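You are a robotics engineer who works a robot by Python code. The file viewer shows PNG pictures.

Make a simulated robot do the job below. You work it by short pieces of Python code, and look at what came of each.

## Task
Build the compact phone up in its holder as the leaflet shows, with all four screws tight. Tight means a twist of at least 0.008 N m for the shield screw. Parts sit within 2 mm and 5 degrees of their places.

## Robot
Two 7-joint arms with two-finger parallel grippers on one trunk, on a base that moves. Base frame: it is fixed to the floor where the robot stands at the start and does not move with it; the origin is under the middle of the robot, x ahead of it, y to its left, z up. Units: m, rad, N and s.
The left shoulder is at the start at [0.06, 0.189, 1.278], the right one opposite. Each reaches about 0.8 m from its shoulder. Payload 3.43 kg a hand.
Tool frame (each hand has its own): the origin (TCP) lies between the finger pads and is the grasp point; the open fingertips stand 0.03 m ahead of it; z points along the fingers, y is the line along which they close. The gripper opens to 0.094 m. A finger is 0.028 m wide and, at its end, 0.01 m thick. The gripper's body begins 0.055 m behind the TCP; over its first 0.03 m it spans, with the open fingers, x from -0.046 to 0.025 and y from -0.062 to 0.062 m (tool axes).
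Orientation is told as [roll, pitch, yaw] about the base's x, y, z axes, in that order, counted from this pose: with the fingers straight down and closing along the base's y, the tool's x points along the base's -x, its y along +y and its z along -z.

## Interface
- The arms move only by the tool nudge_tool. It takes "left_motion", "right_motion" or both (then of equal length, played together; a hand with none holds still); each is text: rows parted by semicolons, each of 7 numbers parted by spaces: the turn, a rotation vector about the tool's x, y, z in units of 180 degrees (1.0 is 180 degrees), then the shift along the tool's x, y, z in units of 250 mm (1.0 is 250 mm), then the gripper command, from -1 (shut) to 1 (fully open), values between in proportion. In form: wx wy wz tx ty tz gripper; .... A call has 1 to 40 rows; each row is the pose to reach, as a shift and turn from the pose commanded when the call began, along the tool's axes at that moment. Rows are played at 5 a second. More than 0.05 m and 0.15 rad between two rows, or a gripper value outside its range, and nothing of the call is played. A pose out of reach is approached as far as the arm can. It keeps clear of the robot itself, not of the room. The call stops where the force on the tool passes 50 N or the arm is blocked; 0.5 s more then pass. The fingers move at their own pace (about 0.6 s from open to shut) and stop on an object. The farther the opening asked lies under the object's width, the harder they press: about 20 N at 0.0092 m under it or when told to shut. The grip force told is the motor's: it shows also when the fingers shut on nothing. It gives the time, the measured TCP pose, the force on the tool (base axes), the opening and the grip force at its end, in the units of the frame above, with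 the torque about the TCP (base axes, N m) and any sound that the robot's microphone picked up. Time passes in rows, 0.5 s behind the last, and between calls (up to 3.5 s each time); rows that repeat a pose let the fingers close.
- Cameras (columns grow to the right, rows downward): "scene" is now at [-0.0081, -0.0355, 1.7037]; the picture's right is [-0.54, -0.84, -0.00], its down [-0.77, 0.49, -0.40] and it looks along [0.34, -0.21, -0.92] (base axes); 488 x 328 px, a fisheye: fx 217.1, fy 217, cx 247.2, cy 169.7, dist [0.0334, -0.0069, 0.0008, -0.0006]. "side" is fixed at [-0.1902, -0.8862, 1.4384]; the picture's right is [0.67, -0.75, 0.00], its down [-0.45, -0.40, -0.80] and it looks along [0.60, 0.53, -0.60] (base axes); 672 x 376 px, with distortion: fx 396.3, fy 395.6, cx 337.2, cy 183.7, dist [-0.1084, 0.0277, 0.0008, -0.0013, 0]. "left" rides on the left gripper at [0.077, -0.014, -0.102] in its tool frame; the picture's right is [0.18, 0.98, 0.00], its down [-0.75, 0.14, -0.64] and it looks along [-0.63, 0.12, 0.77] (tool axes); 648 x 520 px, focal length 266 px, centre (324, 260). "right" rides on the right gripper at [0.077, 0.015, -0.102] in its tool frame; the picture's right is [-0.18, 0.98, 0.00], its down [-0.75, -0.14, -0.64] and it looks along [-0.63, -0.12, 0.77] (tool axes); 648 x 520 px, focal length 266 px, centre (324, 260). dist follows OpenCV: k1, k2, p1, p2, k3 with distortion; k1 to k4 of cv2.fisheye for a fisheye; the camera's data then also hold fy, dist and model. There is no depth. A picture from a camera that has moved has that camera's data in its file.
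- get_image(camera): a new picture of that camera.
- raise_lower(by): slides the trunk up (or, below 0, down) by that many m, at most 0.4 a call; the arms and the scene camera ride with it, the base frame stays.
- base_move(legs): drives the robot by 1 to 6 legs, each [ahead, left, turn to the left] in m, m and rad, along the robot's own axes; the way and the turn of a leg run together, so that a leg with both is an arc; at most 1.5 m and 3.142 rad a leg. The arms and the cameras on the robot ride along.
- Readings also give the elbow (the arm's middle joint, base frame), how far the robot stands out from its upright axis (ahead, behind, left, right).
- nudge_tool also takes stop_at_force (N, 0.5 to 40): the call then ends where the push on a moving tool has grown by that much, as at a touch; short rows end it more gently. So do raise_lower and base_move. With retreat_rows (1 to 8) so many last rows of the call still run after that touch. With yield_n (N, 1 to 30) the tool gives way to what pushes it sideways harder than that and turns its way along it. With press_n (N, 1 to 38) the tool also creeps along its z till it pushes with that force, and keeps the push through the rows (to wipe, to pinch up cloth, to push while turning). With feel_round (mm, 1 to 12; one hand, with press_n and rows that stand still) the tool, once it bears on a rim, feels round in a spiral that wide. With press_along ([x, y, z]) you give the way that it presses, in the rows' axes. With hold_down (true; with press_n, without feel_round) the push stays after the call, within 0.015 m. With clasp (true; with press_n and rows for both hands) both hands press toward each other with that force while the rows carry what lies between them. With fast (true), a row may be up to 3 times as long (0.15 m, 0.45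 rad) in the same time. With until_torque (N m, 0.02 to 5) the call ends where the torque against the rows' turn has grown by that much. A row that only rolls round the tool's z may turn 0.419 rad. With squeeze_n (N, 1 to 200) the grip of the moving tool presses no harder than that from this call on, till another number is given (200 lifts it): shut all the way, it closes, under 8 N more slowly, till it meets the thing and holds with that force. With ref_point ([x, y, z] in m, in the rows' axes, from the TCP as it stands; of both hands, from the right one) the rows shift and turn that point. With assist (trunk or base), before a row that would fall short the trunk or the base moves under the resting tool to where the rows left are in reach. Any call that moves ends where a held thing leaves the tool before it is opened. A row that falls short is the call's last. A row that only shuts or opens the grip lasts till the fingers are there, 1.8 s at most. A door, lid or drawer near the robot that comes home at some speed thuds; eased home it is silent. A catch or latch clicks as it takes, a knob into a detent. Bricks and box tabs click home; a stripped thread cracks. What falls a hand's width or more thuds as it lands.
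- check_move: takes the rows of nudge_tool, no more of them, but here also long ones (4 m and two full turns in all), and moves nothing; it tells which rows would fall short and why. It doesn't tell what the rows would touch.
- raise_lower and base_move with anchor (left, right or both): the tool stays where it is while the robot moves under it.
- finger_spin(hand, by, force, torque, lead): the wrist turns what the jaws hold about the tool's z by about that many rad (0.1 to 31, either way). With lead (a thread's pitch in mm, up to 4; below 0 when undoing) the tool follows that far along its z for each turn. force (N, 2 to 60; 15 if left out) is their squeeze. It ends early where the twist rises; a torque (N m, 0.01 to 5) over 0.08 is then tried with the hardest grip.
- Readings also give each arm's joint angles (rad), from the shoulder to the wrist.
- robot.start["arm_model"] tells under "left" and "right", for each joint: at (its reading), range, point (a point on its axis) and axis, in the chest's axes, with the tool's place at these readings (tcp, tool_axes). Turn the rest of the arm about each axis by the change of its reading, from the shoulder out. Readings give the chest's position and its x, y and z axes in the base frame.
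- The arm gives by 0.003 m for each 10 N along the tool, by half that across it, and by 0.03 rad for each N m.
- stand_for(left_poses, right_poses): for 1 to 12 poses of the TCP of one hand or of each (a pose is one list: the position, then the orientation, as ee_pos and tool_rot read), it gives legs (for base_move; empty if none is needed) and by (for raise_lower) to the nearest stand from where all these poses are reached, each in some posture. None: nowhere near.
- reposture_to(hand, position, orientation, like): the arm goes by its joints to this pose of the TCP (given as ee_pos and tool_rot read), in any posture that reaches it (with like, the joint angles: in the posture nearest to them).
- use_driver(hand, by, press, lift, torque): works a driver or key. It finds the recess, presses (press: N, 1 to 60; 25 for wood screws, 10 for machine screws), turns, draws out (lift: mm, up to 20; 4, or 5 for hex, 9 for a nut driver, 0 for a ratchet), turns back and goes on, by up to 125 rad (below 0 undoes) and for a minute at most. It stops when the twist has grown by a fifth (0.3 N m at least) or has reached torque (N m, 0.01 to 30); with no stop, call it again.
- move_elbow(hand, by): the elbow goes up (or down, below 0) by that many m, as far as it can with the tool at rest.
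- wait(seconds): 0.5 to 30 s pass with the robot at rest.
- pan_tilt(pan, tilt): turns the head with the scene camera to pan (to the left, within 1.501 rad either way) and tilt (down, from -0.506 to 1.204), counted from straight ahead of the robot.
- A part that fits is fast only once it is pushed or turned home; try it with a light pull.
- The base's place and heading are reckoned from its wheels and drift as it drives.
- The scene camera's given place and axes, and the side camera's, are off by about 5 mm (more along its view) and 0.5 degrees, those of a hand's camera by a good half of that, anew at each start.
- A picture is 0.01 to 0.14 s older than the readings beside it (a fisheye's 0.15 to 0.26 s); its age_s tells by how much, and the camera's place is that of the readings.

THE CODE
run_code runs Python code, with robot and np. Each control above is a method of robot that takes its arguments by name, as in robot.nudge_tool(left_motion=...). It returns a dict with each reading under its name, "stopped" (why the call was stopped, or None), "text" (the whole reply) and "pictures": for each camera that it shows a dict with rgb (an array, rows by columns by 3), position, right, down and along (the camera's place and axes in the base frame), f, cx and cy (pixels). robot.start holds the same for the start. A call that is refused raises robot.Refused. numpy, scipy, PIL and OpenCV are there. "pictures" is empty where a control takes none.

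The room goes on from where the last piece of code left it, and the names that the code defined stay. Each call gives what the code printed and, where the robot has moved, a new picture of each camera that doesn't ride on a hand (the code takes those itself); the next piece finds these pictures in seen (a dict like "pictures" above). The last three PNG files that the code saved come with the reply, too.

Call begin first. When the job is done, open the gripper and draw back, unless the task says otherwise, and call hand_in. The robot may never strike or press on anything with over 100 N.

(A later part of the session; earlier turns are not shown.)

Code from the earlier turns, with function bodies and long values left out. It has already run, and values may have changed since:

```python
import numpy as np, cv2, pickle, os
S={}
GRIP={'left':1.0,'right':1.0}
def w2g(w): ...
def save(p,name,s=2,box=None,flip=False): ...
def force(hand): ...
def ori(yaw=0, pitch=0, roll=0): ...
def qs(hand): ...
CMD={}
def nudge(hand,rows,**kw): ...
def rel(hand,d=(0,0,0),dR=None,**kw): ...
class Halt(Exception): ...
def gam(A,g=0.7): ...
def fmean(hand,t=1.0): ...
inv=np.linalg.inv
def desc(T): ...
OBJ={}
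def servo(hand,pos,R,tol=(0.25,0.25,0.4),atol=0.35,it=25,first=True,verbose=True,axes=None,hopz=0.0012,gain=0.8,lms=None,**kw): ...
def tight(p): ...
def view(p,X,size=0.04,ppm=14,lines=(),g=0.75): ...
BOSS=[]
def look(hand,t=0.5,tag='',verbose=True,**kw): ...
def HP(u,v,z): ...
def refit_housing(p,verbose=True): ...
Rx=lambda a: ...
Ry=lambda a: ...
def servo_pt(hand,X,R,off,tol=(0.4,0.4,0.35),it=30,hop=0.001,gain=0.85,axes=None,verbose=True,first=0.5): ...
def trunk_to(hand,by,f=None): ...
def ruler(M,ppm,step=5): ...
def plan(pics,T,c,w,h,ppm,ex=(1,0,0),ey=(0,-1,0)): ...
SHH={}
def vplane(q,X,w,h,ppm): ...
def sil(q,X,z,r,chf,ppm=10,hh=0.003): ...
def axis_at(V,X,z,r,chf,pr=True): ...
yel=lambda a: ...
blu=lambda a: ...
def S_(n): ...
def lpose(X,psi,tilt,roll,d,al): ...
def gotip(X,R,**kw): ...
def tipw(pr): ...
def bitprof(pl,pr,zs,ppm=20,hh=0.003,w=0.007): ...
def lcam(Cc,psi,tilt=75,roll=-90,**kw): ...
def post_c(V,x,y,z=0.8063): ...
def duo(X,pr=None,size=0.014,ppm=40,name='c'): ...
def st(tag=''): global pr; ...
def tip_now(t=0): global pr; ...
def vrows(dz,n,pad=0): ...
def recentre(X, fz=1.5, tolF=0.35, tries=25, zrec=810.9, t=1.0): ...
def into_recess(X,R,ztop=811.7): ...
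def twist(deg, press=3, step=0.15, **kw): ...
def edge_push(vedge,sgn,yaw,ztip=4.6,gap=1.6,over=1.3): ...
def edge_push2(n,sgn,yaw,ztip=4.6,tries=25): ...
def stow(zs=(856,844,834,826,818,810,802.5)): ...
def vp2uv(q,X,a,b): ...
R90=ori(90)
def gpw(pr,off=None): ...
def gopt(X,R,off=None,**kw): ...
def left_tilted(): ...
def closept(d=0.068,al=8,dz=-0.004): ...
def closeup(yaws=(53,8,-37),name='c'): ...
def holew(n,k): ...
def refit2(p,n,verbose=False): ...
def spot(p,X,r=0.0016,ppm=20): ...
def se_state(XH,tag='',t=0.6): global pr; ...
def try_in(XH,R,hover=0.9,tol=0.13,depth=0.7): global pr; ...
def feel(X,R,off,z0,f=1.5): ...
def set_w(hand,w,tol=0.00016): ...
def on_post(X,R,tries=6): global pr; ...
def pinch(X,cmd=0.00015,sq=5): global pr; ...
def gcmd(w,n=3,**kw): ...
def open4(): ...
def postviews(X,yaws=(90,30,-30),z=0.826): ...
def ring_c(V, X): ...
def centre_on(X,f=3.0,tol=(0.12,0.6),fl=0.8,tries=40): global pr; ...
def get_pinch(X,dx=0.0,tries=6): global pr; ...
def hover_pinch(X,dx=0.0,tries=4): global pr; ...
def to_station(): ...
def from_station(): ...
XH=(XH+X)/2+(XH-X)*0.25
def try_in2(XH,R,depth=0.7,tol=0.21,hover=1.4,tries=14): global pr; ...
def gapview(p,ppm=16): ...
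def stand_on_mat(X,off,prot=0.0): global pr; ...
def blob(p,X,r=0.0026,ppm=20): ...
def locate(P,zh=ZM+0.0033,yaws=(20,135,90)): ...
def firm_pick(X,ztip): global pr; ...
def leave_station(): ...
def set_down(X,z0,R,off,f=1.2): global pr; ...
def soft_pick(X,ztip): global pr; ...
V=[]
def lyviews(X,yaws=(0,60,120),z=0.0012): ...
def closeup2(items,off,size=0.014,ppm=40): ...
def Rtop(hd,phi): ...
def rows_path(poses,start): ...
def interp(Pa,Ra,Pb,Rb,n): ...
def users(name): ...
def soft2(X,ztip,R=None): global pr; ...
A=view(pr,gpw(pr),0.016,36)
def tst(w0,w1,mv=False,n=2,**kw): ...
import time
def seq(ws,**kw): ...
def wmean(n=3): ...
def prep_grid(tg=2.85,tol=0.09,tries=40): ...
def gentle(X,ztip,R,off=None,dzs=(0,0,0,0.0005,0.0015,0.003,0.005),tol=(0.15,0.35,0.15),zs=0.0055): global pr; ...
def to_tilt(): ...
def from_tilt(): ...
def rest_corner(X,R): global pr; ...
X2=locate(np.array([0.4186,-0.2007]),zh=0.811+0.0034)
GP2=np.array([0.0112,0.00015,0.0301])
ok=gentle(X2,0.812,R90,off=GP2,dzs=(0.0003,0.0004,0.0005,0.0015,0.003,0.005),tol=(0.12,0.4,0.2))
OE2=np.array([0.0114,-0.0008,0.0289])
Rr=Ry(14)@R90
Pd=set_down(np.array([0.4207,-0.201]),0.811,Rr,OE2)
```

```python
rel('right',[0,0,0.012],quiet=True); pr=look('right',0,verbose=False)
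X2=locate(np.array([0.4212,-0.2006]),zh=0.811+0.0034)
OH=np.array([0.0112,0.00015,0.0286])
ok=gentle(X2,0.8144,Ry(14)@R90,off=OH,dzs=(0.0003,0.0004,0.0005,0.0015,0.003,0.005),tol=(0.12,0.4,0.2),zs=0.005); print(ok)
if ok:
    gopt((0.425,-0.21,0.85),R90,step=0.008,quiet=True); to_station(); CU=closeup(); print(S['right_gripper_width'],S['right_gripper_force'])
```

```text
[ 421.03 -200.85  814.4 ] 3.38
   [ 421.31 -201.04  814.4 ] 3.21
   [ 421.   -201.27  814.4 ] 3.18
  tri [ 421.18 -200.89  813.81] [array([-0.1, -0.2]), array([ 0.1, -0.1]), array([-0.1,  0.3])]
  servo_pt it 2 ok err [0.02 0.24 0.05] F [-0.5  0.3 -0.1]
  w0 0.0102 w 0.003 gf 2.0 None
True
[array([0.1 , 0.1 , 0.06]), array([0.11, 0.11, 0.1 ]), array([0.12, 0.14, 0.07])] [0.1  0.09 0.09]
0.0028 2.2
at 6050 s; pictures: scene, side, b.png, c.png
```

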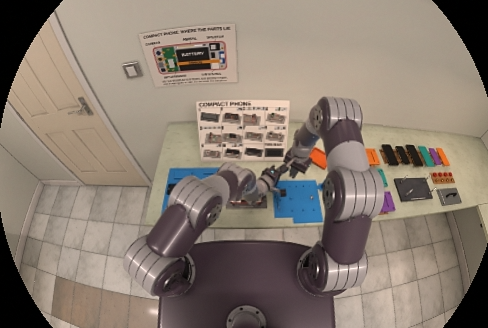

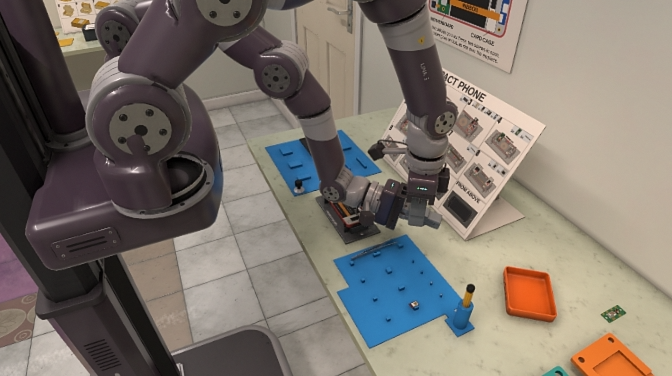

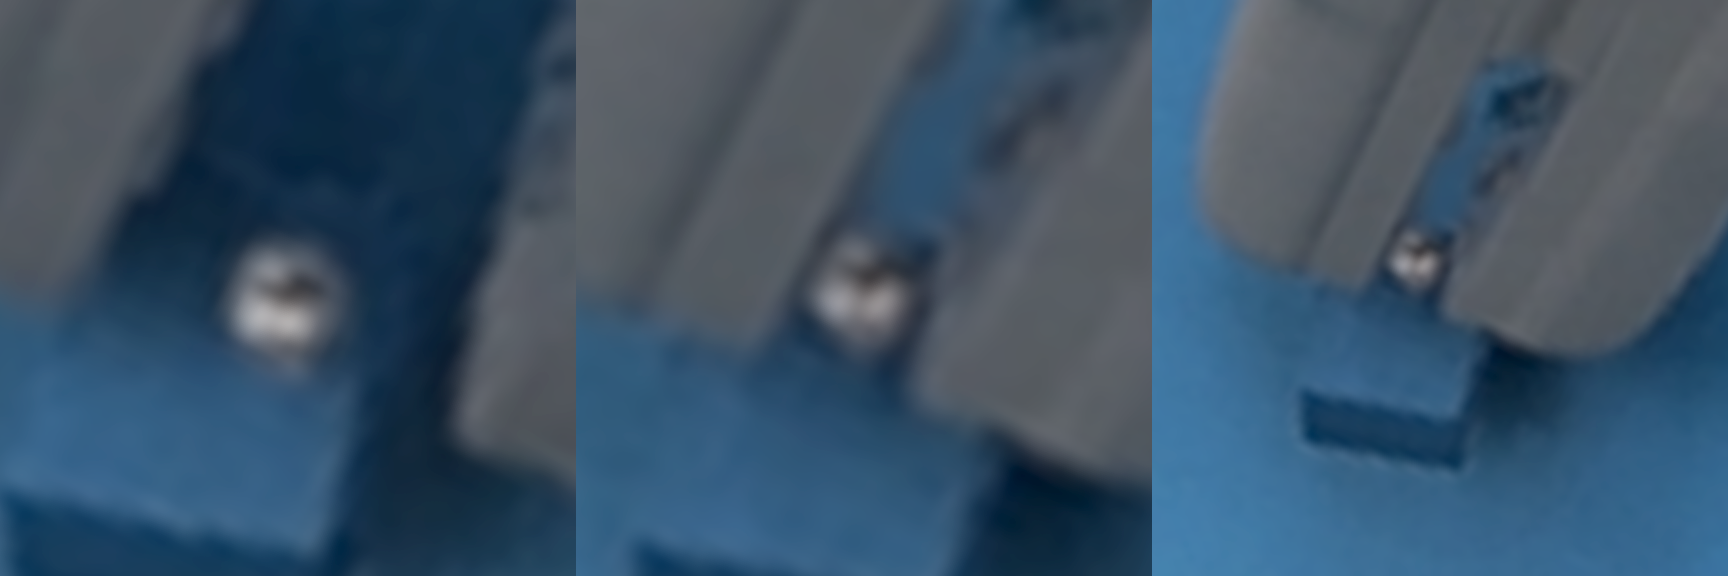

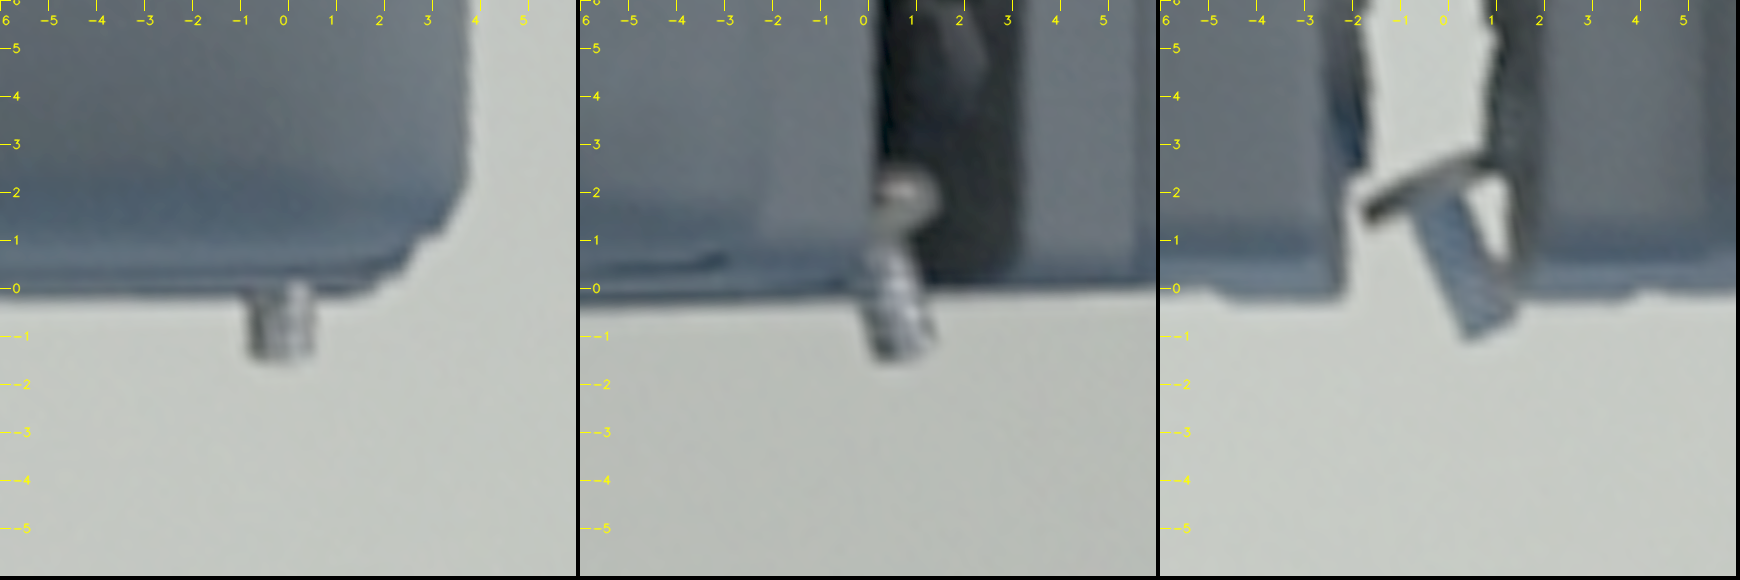

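```python
leave_station()
OE2=np.array([0.0114,-0.0011,0.0312]); Rr=Ry(22)@R90
gopt((0.42,-0.21,0.88),R90,step=0.02,quiet=True); pr=look('right',verbose=False); print(S['right_gripper_width'],S['right_gripper_force'])
def set_down2(X,z0,R,off,zrel=0.45):
    global pr
    gopt(np.r_[X,z0+0.02],R,off=off,step=0.012,quiet=True); pr=look('right',verbose=False)
    gopt(np.r_[X,z0+0.005],R,off=off,step=0.003,quiet=True)
    pr=servo_pt('right',np.r_[X,z0+0.003],R,off,tol=(0.3,0.6,0.6),it=40,hop=0.0006)
    for k in range(7):
        z=(gpw(pr,off)[2]-z0)*1e3; trunk_to('right',-(0.35 if k else z-zrel-0.4)/1e3); F=fmean('right',0.6); pr=look('right',0,verbose=False); z=(gpw(pr,off)[2]-z0)*1e3
        print('  down',np.round((gpw(pr,off)-np.r_[X,z0])*1e3,2),np.round(F,1),S['right_gripper_width'])
        if z<zrel+0.1 or F[2]>0.8: break
    A=view(pr,gpw(pr,off),0.016,36); P=gpw(pr,off)[:2]
    nudge('right',[np.r_[np.zeros(6),w2g(0.009)]]); pr=look('right',verbose=False); B=view(pr,np.r_[P,z0+0.002],0.016,36)
    trunk_to('right',0.008); gcmd(0.03,2); pr=look('right',verbose=False)
    save(np.hstack([A,B,view(pr,np.r_[P,z0+0.002],0.016,36)]),'b',1); return P
Pd=set_down2(np.array([0.4206,-0.201]),0.811,Rr,OE2); print(Pd)
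```

```text
0.0028 1.9
  servo_pt it 5 ok err [-0.27  0.06 -0.25] F [-0.2 -0.2 -0.5]
  down [0.45 0.31 0.87] [-0.2 -0.2  0. ] 0.0028
  down [0.41 0.26 0.9 ] [0.1 0.2 0.1] 0.0028
  down [0.44 0.34 0.85] [-0.1  0.2  0.2] 0.0028
  down [ 0.41  0.09 -0.  ] [-0.1  0.2  0.5] 0.0031
[ 0.421  -0.2009]
at 6074 s; pictures: scene, side, b.png
```

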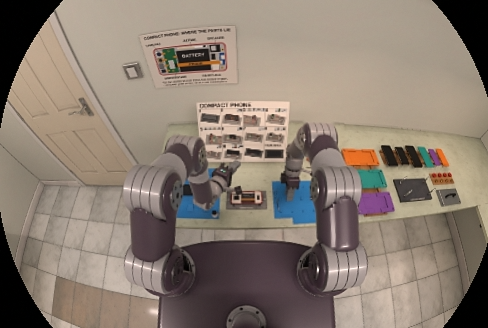

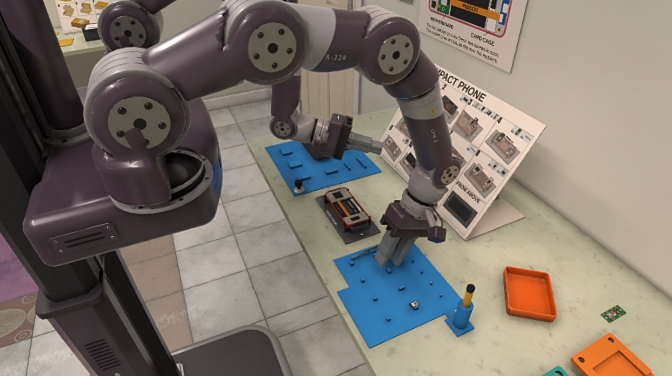

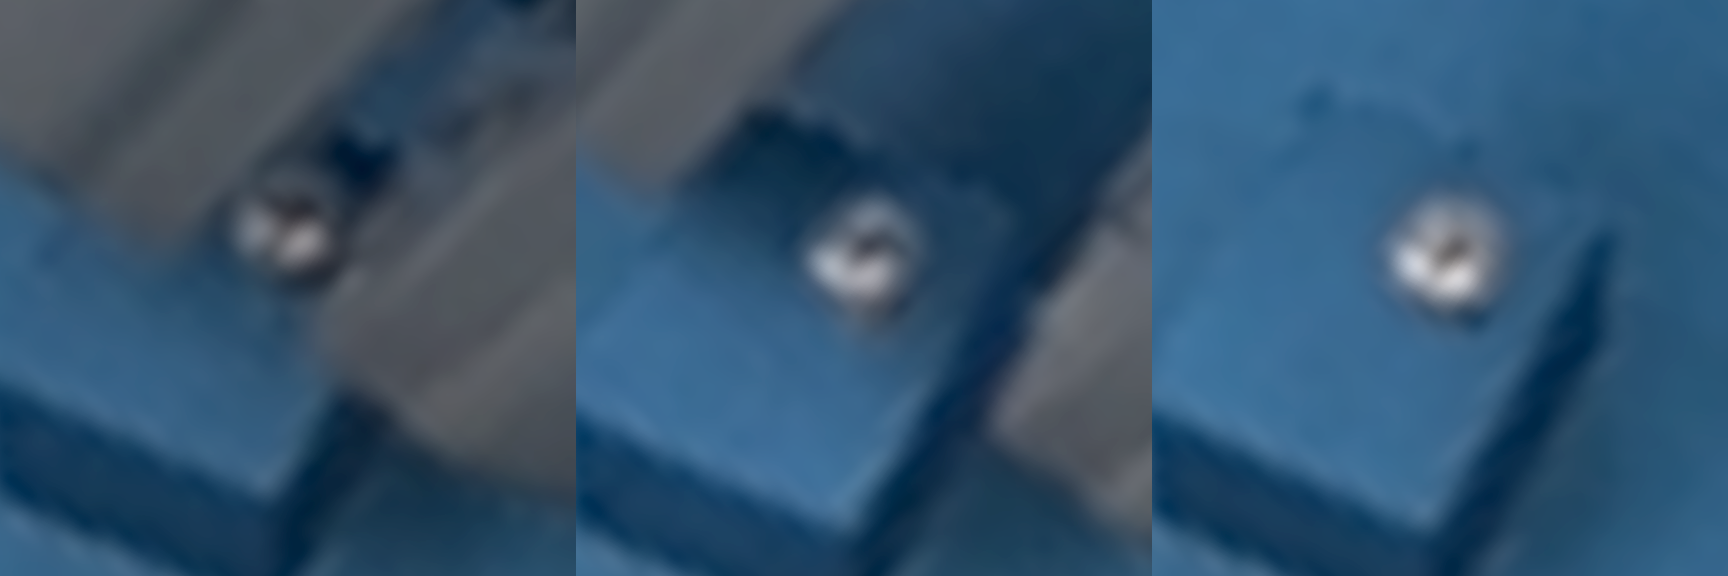

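```python
rel('right',[0,0,0.012],quiet=True); pr=look('right',0,verbose=False)
X2=locate(Pd,zh=0.811+0.0034)
Xa=np.r_[X2[:2],0.826]; gopt(Xa,R90,quiet=True,step=0.004)
D=[]
for k in range(10):
    seq([10]); pr=servo_pt('right',Xa,R90,GP2,tol=(0.3,0.5,0.3),it=8,hop=0.0008,verbose=False,first=0); a=gpw(pr,GP2)
    if k%2: nudge('right',[np.r_[np.zeros(6),w2g(0.0028)]])
    else:
        c,Rc=CMD['right']; nudge('right',[np.r_[0,0,0,Rc.T@[0,0,dz]/0.25,w2g(0.0028)] for dz in(0.0003,0.0004,0.0005)])
    pr=look('right',0,verbose=False); D.append((gpw(pr,GP2)-a)*1e3); print(k%2,np.round((a-Xa)*1e3,2),np.round(D[-1],2))
```

```text
[ 420.65 -200.43  814.4 ] 3.33
   [ 421.07 -200.6   814.4 ] 3.33
   [ 420.61 -200.67  814.4 ] 3.14
  tri [ 420.84 -200.39  813.76] [array([ 0.1, -0.1]), array([0.2, 0. ]), array([-0.3,  0.1])]
0 [-0.54 -0.07  0.41] [ 0.07 -0.54 -0.4 ]
1 [-0.26 -0.4   0.15] [0.27 1.45 0.06]
0 [-0.1   0.24  0.26] [ 0.35 -0.03  0.  ]
1 [ 0.22 -0.08  0.24] [ 0.39  0.34 -0.16]
0 [-0.08  0.03  0.17] [-0.61 -0.32  0.21]
1 [0.03 0.09 0.11] [-0.27  0.89 -0.45]
0 [-0.19 -0.04 -0.2 ] [ 0.37 -0.3  -0.3 ]
1 [ 0.03  0.35 -0.  ] [-0.15 -0.41 -0.51]
0 [0.1  0.09 0.06] [ 0.85 -0.14  0.78]
1 [-0.24  0.15 -0.27] [-0.24 -0.28 -0.52]
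at 6122 s; pictures: scene, side, c.png
```

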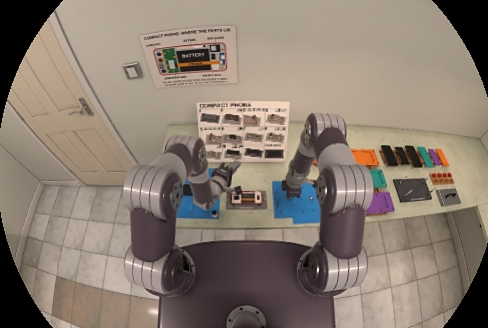

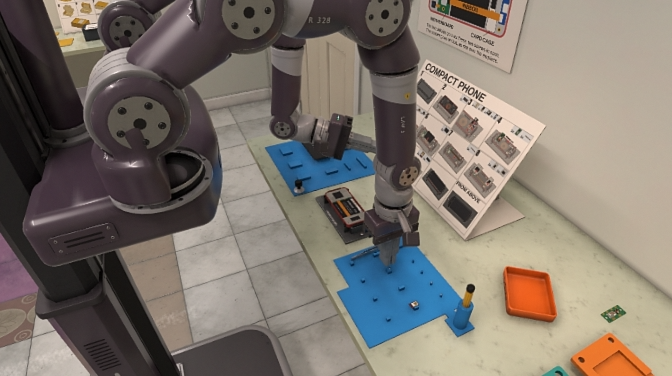

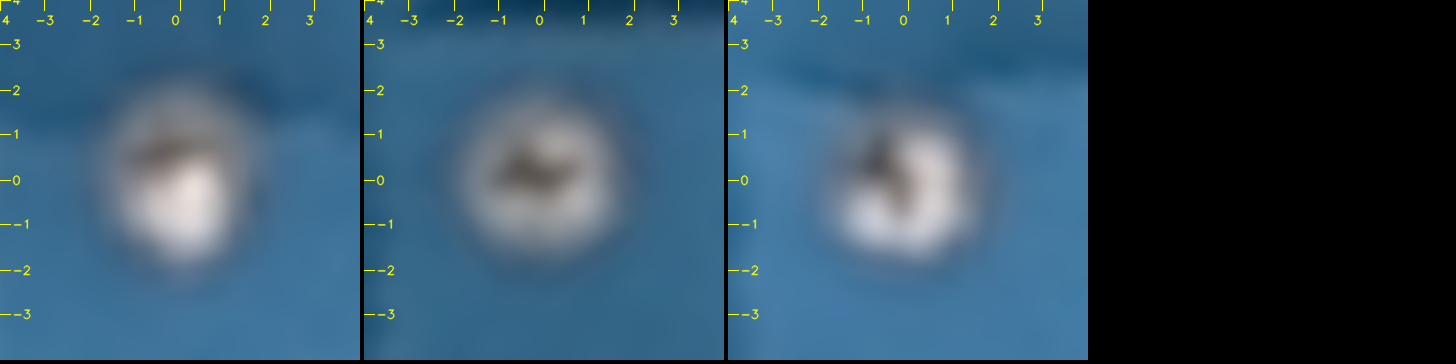

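```python
GP3=np.array([0.0112,0.0003,0.0301])
ok=gentle(X2,0.8121,R90,off=GP3,dzs=(0.0011,0.0015,0.0017,0.002,0.003,0.005),tol=(0.12,0.4,0.2)); print(ok)
if ok:
    to_station(); CU=closeup(); print(S['right_gripper_width'],S['right_gripper_force'])
```

```text
servo_pt it 56 ok err [-0.07  0.13  0.01] F [-0.3 -0.7 -0.2]
  w0 0.0099 w 0.003 gf 1.7 None
True
[array([0.1 , 0.1 , 0.07]), array([0.1 , 0.11, 0.1 ]), array([0.12, 0.12, 0.07])] [0.09 0.08 0.09]
0.003 1.8
at 6188 s; pictures: scene, side, b.png, c.png
```

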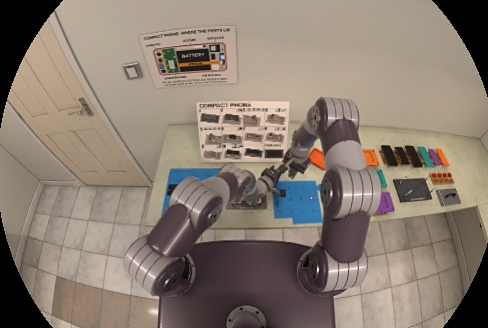

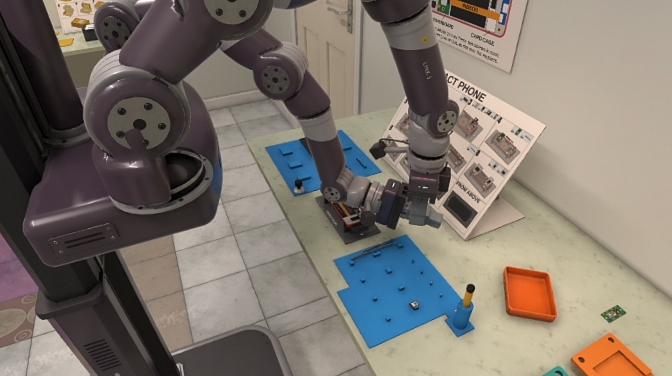

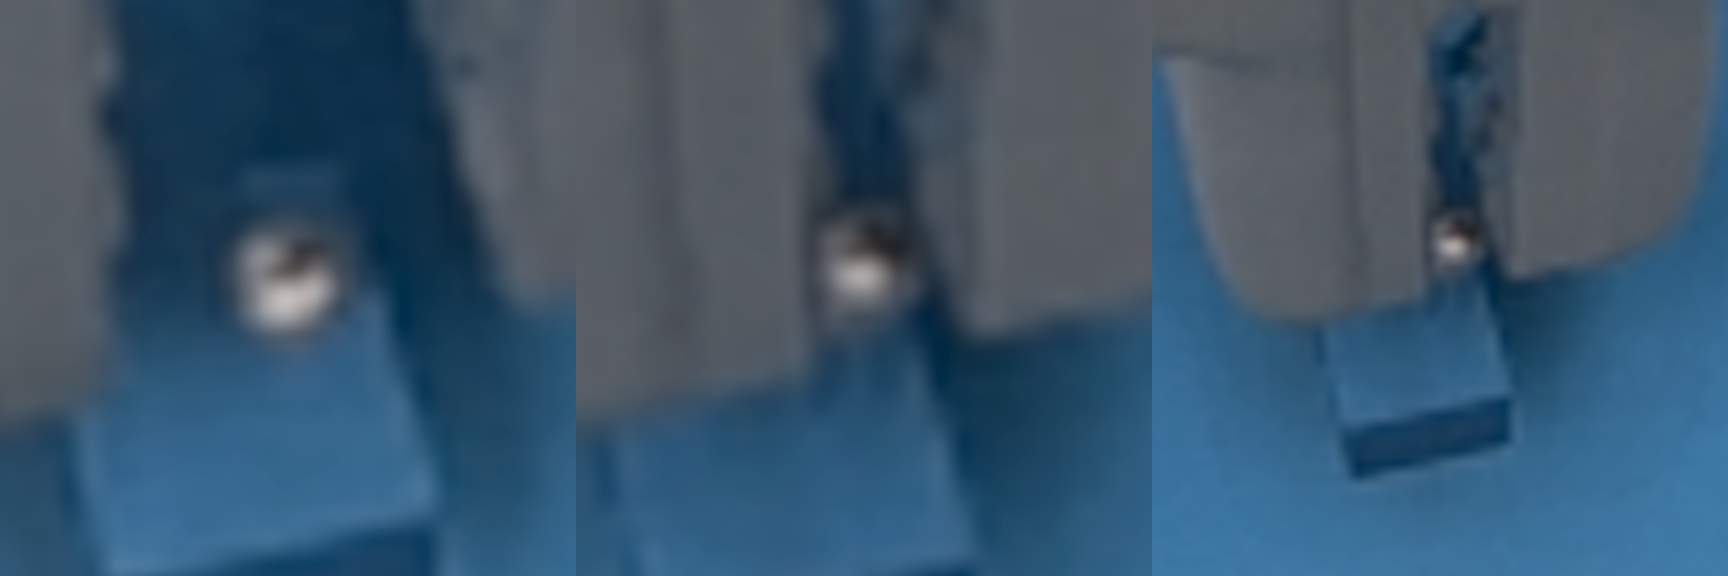

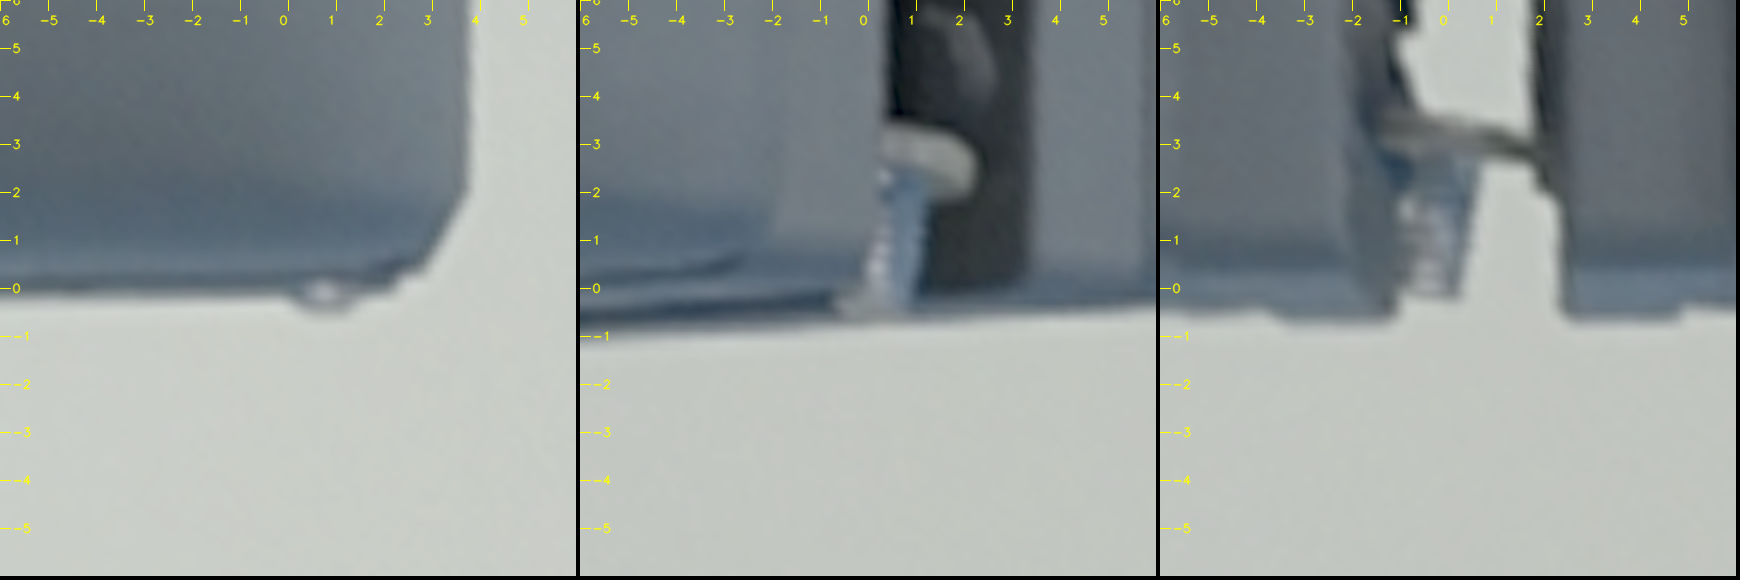

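```python
print({n:(np.round(v['x'],4),[np.round(h,2) for h in v['h']]) for n,v in SHH.items()}); print(np.round(BOSS,2) if not isinstance(BOSS,dict) else BOSS)
from_station()
gopt((0.44,-0.12,0.92),ori(90),step=0.02,quiet=True)
gopt((0.44,0.035,0.90),ori(180),step=0.02,quiet=True); pr=look('right'); print(qs('right'),S['right_gripper_width'],S['right_gripper_force'])
print(list(SHH.keys()))
```

```text
{'shieldL': (array([ 0.3788,  0.2486, -0.0002,  0.0548,  0.0395,  0.8113]), [array([400.27, 241.12, 811.4 ,   0.67]), array([357.22, 241.15, 811.4 ,   0.67])]), 'shieldS': (array([ 0.3788,  0.1786, -0.0003,  0.0547,  0.0264,  0.8113]), [array([394.29, 168.9 , 811.4 ,   0.7 ]), array([356.83, 172.1 , 811.4 ,   0.68])])}
[[ 21.35  36.44]
 [-21.58  36.46]
 [ 15.36 -60.18]
 [-22.09 -56.95]]
  localize: weak fix [0.36 0.15 0.29]
  loc right 4012 n 89 med 0.11 d [-0.    0.61 -0.14  0.99  0.25  0.51] sd [0.08 0.08 0.07] tcp [429.74  34.69 928.15] [179.89  -0.32   0.03]
[-0.541  0.86   0.431  1.408 -0.007  0.435 -2.594] 0.003 2.0
['shieldL', 'shieldS']
at 6203 s; pictures: scene, side
```

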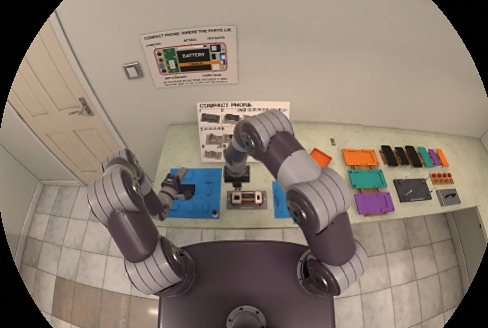

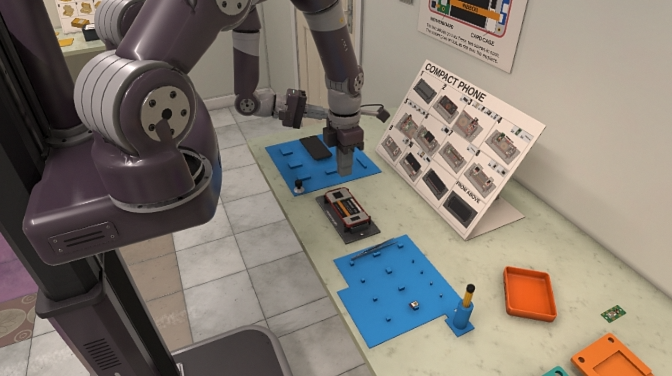

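```python
R180=ori(180); SE=np.array([0.01185,0.0011,0.0304])
refit2(pr,'shieldL',True); XH=holew('shieldL',0); print(XH*1e3, (HP(np.r_[BOSS[0],5.5]) if callable(HP) else None))
V=[];SP=[]
for d in([-0.008,0,0.012],[-0.008,0.004,0.008],[-0.007,-0.004,0.006],[-0.007,0,0.005]):
    gopt(XH+d,R180,off=SE,step=0.008,quiet=True); pr=look('right',verbose=False); q=tight(pr); refit2(pr,'shieldL'); V.append(q)
    s_=spot(q,XH); SP.append(s_); print(np.round(s_*1e3,2),np.round(holew('shieldL',0)*1e3,2),np.round(pr['sd']*1e3,2))
A=ruler(gam(plan(V,np.eye(4),XH*1e3,16,16,40,ex=(0,-1,0),ey=(-1,0,0))),40,1)
save(np.hstack([A,cv2.resize(view(pr,gpw(pr),0.016,36),(A.shape[1],A.shape[0]))]),'b',1)
```

```text
housing xyz [418.48  -1.52 825.8 ] rx 0.00 ry 0.00 yaw -0.03 25 | shieldL xyz [0.15 0.11 5.17] rx 0.55 ry -0.33 yaw -0.47 7
Traceback (most recent call last):
  File "code442", line 2, in <module>
    refit2(pr,'shieldL',True); XH=holew('shieldL',0); print(XH*1e3, (HP(np.r_[BOSS[0],5.5]) if callable(HP) else None))
                                                                     ~~^^^^^^^^^^^^^^^^^^^^
TypeError: HP() missing 2 required positional arguments: 'v' and 'z'
at 6203 s; pictures: none, as the robot has not moved
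```

```python
XH=holew('shieldL',0); print(XH*1e3, HP(*BOSS[0],5.5))
V=[];SP=[]
for d in([-0.008,0,0.012],[-0.008,0.004,0.008],[-0.007,-0.004,0.006],[-0.007,0,0.005]):
    gopt(XH+d,R180,off=SE,step=0.008,quiet=True); pr=look('right',verbose=False); q=tight(pr); refit2(pr,'shieldL'); V.append(q)
    s_=spot(q,XH); SP.append(s_); print(np.round(s_*1e3,2),np.round(holew('shieldL',0)*1e3,2),np.round(pr['sd']*1e3,2))
A=ruler(gam(plan(V,np.eye(4),XH*1e3,16,16,40,ex=(0,-1,0),ey=(-1,0,0))),40,1)
save(np.hstack([A,cv2.resize(view(pr,gpw(pr),0.016,36),(A.shape[1],A.shape[0]))]),'b',1)
```

```text
[439.9946  34.8418 831.3734] [0.4398 0.0349 0.8313]
[440.12  34.83 831.37] [440.16  34.81 831.37] [0.04 0.04 0.04]
[440.14  34.9  831.37] [440.08  34.93 831.37] [0.04 0.04 0.04]
[440.03  34.88 831.37] [440.    34.84 831.37] [0.04 0.04 0.04]
[440.06  34.79 831.37] [440.1   34.77 831.37] [0.04 0.04 0.04]
at 6209 s; pictures: scene, side, b.png
```

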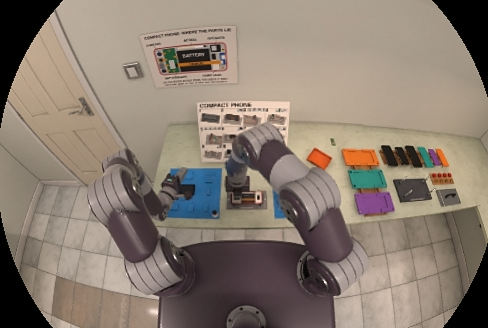

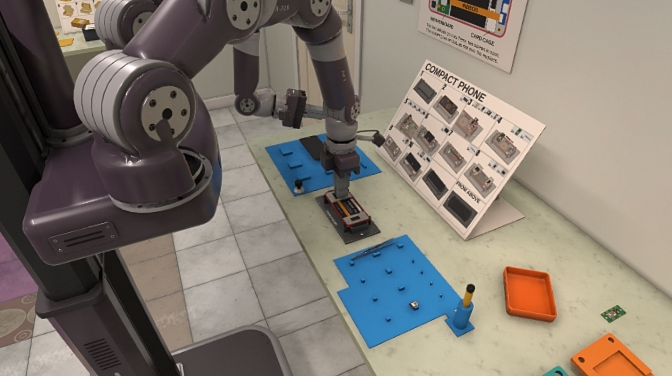

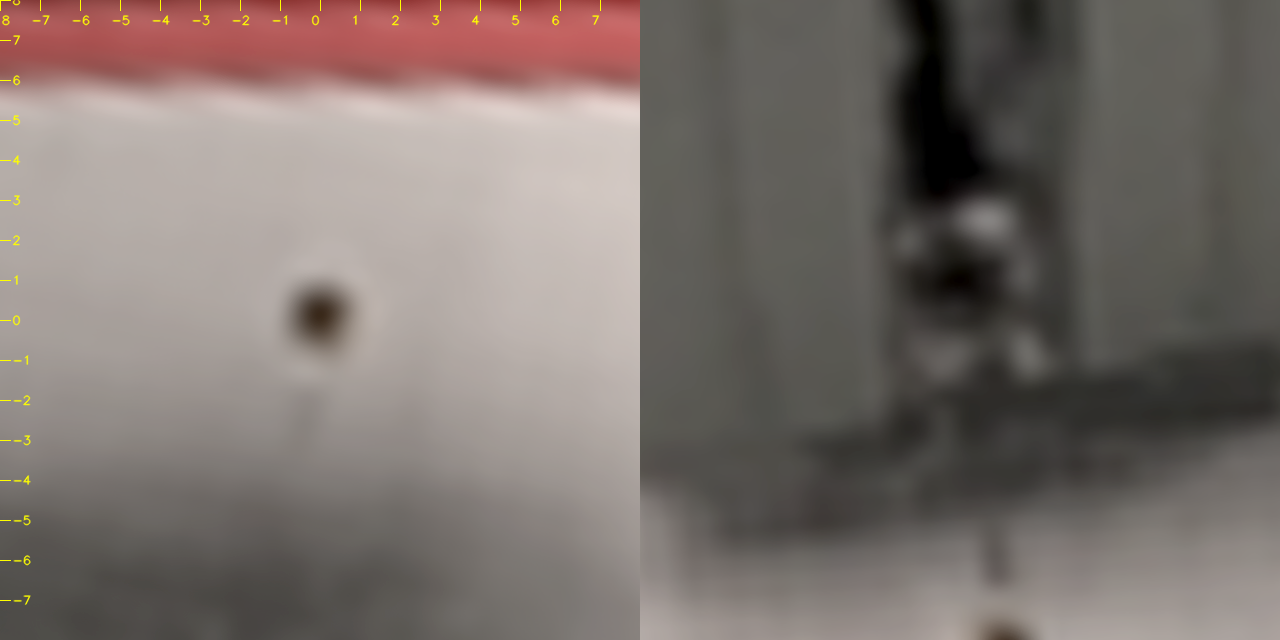

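```python
XH=np.array([0.43998,0.03485,0.83137]); RI=Rx(5)@R180
def land(XH,R,zc,tol=0.13,tries=14,hover=1.0):
    # zc: expected height of the end when the fingers touch
    global pr
    bias=np.zeros(2)
    for k in range(tries):
        pr=servo_pt('right',XH+np.r_[-bias,zc+hover]/1e3,R,SE,tol=(0.16,0.16,0.4),it=120,hop=0.0006,first=0,verbose=False)
        e0=(gpw(pr,SE)-XH)*1e3
        trunk_to('right',-(e0[2]-zc+0.15)/1e3); e,F=se_state(XH,'  try %d from %s'%(k,np.round(e0,2)),0.6)
        if F[2]<0.7 and e[2]>zc+0.3 and np.hypot(*e[:2])<tol+0.1: trunk_to('right',-(e[2]-zc+0.15)/1e3); e,F=se_state(XH,'     more',0.6)
        if np.hypot(*e[:2])<tol and (F[2]>0.7 or e[2]<zc+0.3): return e,F
        trunk_to('right',0.0012); pr=look('right',0,verbose=False)
    raise Halt('not landed')
gopt(XH+[0,0,0.005],RI,off=SE,step=0.004,quiet=True)
pr=servo('right',XH+[0,0,0.003]-RI@SE,RI,tol=(0.5,0.5,0.5),atol=0.3)
e,F=land(XH,RI,0.55)
save(view(pr,gpw(pr),0.016,36),'b',1)
```

```text
servo right it 7 ok err mm [-0.09 -0.05 -0.05] deg [0.1  0.05 0.16] sd [0.04 0.04 0.04] id 4024 F [-0.4  1.1  0.1]
  try 0 from [0.03 0.05 1.31] end [-0.15  0.54  0.69] F [0.1  0.14 0.92] w 0.0029
  try 1 from [-0.16 -0.05  1.54] end [-0.16  0.51  0.65] F [0.16 0.89 1.77] w 0.0028
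  try 2 from [-0.01  0.13  1.61] end [-0.17 -0.01  0.75] F [ 0.04 -0.05 -0.03] w 0.0028
  try 3 from [-0.11 -0.1   1.51] end [-0.19 -0.26  0.65] F [0.01 0.08 1.33] w 0.0029
  try 4 from [-0.06  0.14  1.85] end [-0.25 -0.01  0.7 ] F [0.51 0.36 0.56] w 0.0029
  try 5 from [-0.04  0.11  1.79] end [ 0.47 -0.12  0.64] F [-0.36  0.31  1.03] w 0.0026
  try 6 from [-0.07  0.08  1.9 ] end [-0.18 -0.08  0.64] F [0.21 0.16 0.62] w 0.0026
  try 7 from [-0.   -0.06  1.82] end [-0.13 -0.26  0.6 ] F [-0.29  0.47  0.87] w 0.0026
  try 8 from [-0.06  0.07  1.7 ] end [-0.15 -1.03  0.51] F [-0.61 -1.    3.85] w 0.003
  try 9 from [-0.15 -0.11  1.62] end [ 0.47 -0.45  0.58] F [0.16 0.18 2.58] w 0.0029
  try 10 from [0.07 0.13 1.17] end [ 0.27 -0.54  0.67] F [-0.15  0.34  1.23] w 0.0029
  try 11 from [-0.08  0.14  1.2 ] end [-0.06  0.08  0.59] F [0.   0.77 2.72] w 0.003
at 6443 s; pictures: scene, side, b.png
```

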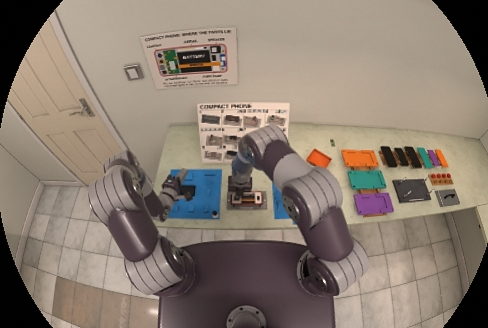

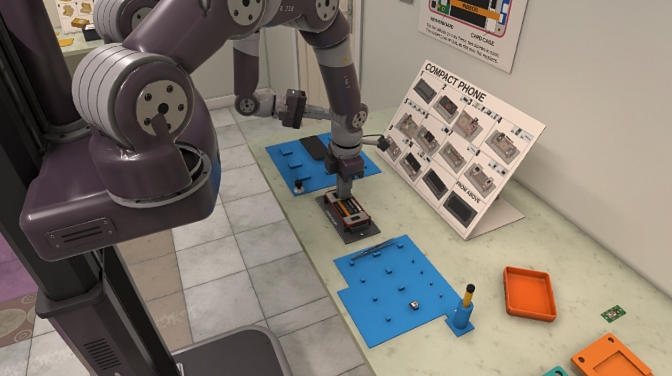

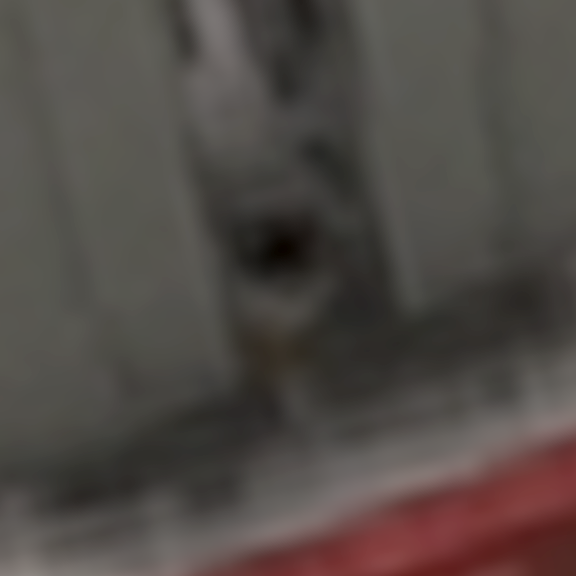

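```python
for k in range(3):
    pr=look('right',0,verbose=False); refit_housing(pr,False); print(desc(OBJ['housing']['T']),OBJ['housing']['n'],np.round((gpw(pr,SE)-XH)*1e3,2))
def circ(r,n=24): 
    a=np.linspace(0,2*np.pi,n+1); P=np.c_[r*np.cos(a),r*np.sin(a),0*a]; return [(P[i],P[i+1]) for i in range(n)]
def Tat(X,R=np.eye(3)): T=np.eye(4); T[:3,:3]=R; T[:3,3]=X; return T
a_=np.array([0,0.21,0.98]); HD=gpw(pr,SE-a_*0.0034)
save(np.hstack([view(pr,gpw(pr,SE),0.012,48,g=0.55),view(pr,gpw(pr,SE),0.012,48,lines=[(Tat(XH),circ(0.00078),(255,255,0)),(Tat(HD,Rx(-7)),circ(0.00155),(0,255,255))],g=0.55)]),'b',1)
```

```text
xyz [418.88  -0.88 825.8 ] rx 0.00 ry 0.00 yaw -0.11 24 [-0.03  0.12  0.59]
xyz [418.89  -0.92 825.8 ] rx 0.00 ry 0.00 yaw -0.11 24 [-0.03  0.08  0.61]
xyz [418.91  -0.93 825.8 ] rx 0.00 ry 0.00 yaw -0.11 24 [-0.01  0.06  0.6 ]
at 6443 s; pictures: b.png
```

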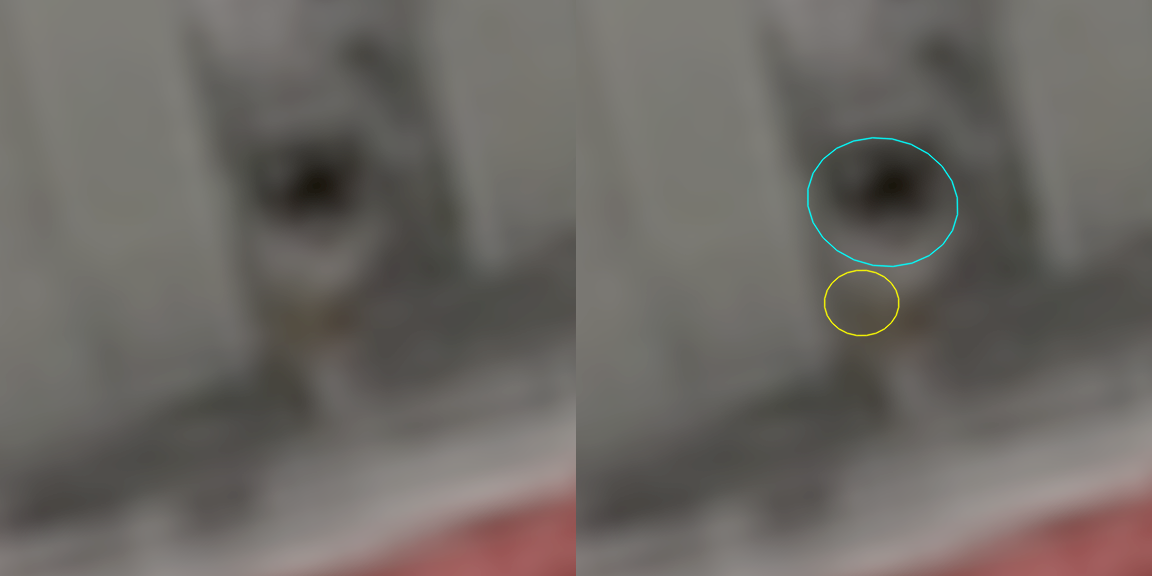

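```python
Tsave=OBJ['housing']['T'].copy(); UH=[]
for q,s_ in zip(V,SP):
    refit_housing(q,False); refit_housing(q,False); UH.append((inv(OBJ['housing']['T'])@np.r_[s_,1])[:3]); print(desc(OBJ['housing']['T']),np.round(UH[-1]*1e3,2))
OBJ['housing']['T']=Tsave
UH=np.mean(UH,0)-[0.0001,0,0]; print(UH*1e3)
def holeh(U): return (OBJ['housing']['T']@np.r_[U,1])[:3]
def servo_hole(U,R,off,zr=(0.45,1.0),zt=0.85,tol=0.11,it=200,hop=0.0006):
    global pr
    for k in range(it):
        pr=look('right',0,verbose=False); refit_housing(pr,False); e=(gpw(pr,off)-holeh(U))*1e3
        if np.hypot(*e[:2])<tol+0.04 and zr[0]<e[2]<zr[1]:
            E=[e]
            for j in range(2): pr=look('right',0,verbose=False); refit_housing(pr,False); E.append((gpw(pr,off)-holeh(U))*1e3)
            e=np.mean(E,0)
            if np.hypot(*e[:2])<tol: print('  on the hole after',k,np.round(e,2),'F',np.round(fmean('right',0.6),2),desc(OBJ['housing']['T']),'w',S['right_gripper_width']); return True
        if not 0.0024<S['right_gripper_width']<0.0035 or S['right_gripper_force']<0.8: raise Halt('grip changed')
        c,Rc=CMD['right']; d=(np.r_[0,0,zt]-e)*np.array([0.75,0.75,0.6])/1e3
        row=lambda v:np.r_[0,0,0,Rc.T@v/0.25,GRIP['right']]
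        r=nudge('right',[row(d+[0,0,hop]),row(d)])
        if r['stopped']: raise Halt('stopped')
    print('  not on the hole',np.round(e,2)); return False
t0=time.time(); print(servo_hole(UH,RI,SE),time.time()-t0)
HD=gpw(pr,SE-a_*0.0034)
save(np.hstack([view(pr,gpw(pr,SE),0.012,48,g=0.55),view(pr,gpw(pr,SE),0.012,48,lines=[(Tat(holeh(UH)),circ(0.00078),(255,255,0)),(Tat(HD,Rx(-7)),circ(0.00155),(0,255,255))],g=0.55)]),'b',1)
```

```text
xyz [418.59  -1.54 825.8 ] rx 0.00 ry 0.00 yaw -0.11 [21.46 36.4   5.57]
xyz [418.58  -1.44 825.8 ] rx 0.00 ry 0.00 yaw -0.16 [21.45 36.4   5.57]
xyz [418.48  -1.52 825.8 ] rx 0.00 ry 0.00 yaw -0.11 [21.48 36.44  5.57]
xyz [418.55  -1.56 825.8 ] rx 0.00 ry 0.00 yaw -0.13 [21.42 36.39  5.57]
[21.3531 36.4074  5.5734]
  on the hole after 57 [-0.03 -0.06  0.97] F [-0.01  0.03  0.09] xyz [418.9   -0.93 825.8 ] rx 0.00 ry 0.00 yaw -0.04 w 0.0027
True 226.35914540290833
at 6478 s; pictures: scene, side, b.png
```

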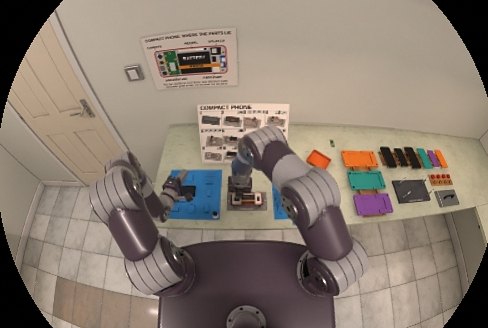

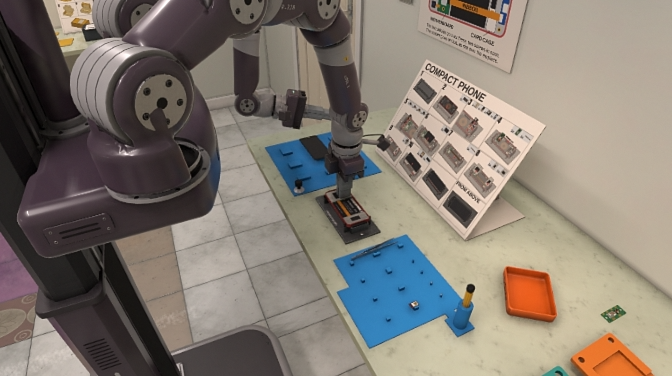

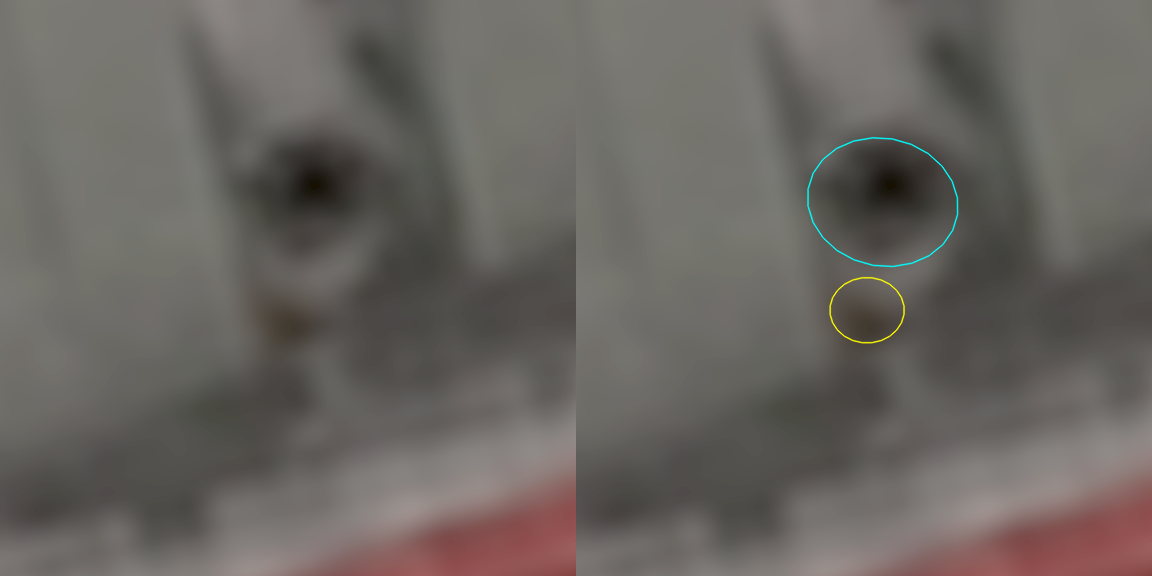

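```python
XHn=holeh(UH)
r=nudge('right',[np.r_[np.zeros(6),w2g(0.010)]]); print(r['stopped'],S['right_gripper_width'],force('right'))
pr=look('right',verbose=False); A=view(pr,XHn+[0,0,0.001],0.014,40,g=0.6)
trunk_to('right',0.008); gcmd(0.03,2); pr=look('right',verbose=False); refit_housing(pr,False); XHn=holeh(UH)
B=view(pr,XHn+[0,0,0.001],0.014,40,g=0.7); C=view(pr,XHn+[0,0,0.001],0.014,40,lines=[(Tat(XHn),circ(0.00078),(255,255,0)),(Tat(XHn+[0,0,0.0023]),circ(0.00155),(0,255,255))],g=0.7)
save(np.hstack([A,B,C]),'b',1); print(desc(OBJ['housing']['T']))
```

```text
None 0.0101 [-0.3314  0.5101  1.8   ]
xyz [418.91  -0.96 825.8 ] rx 0.00 ry 0.00 yaw -0.02
at 6481 s; pictures: scene, side, b.png
```

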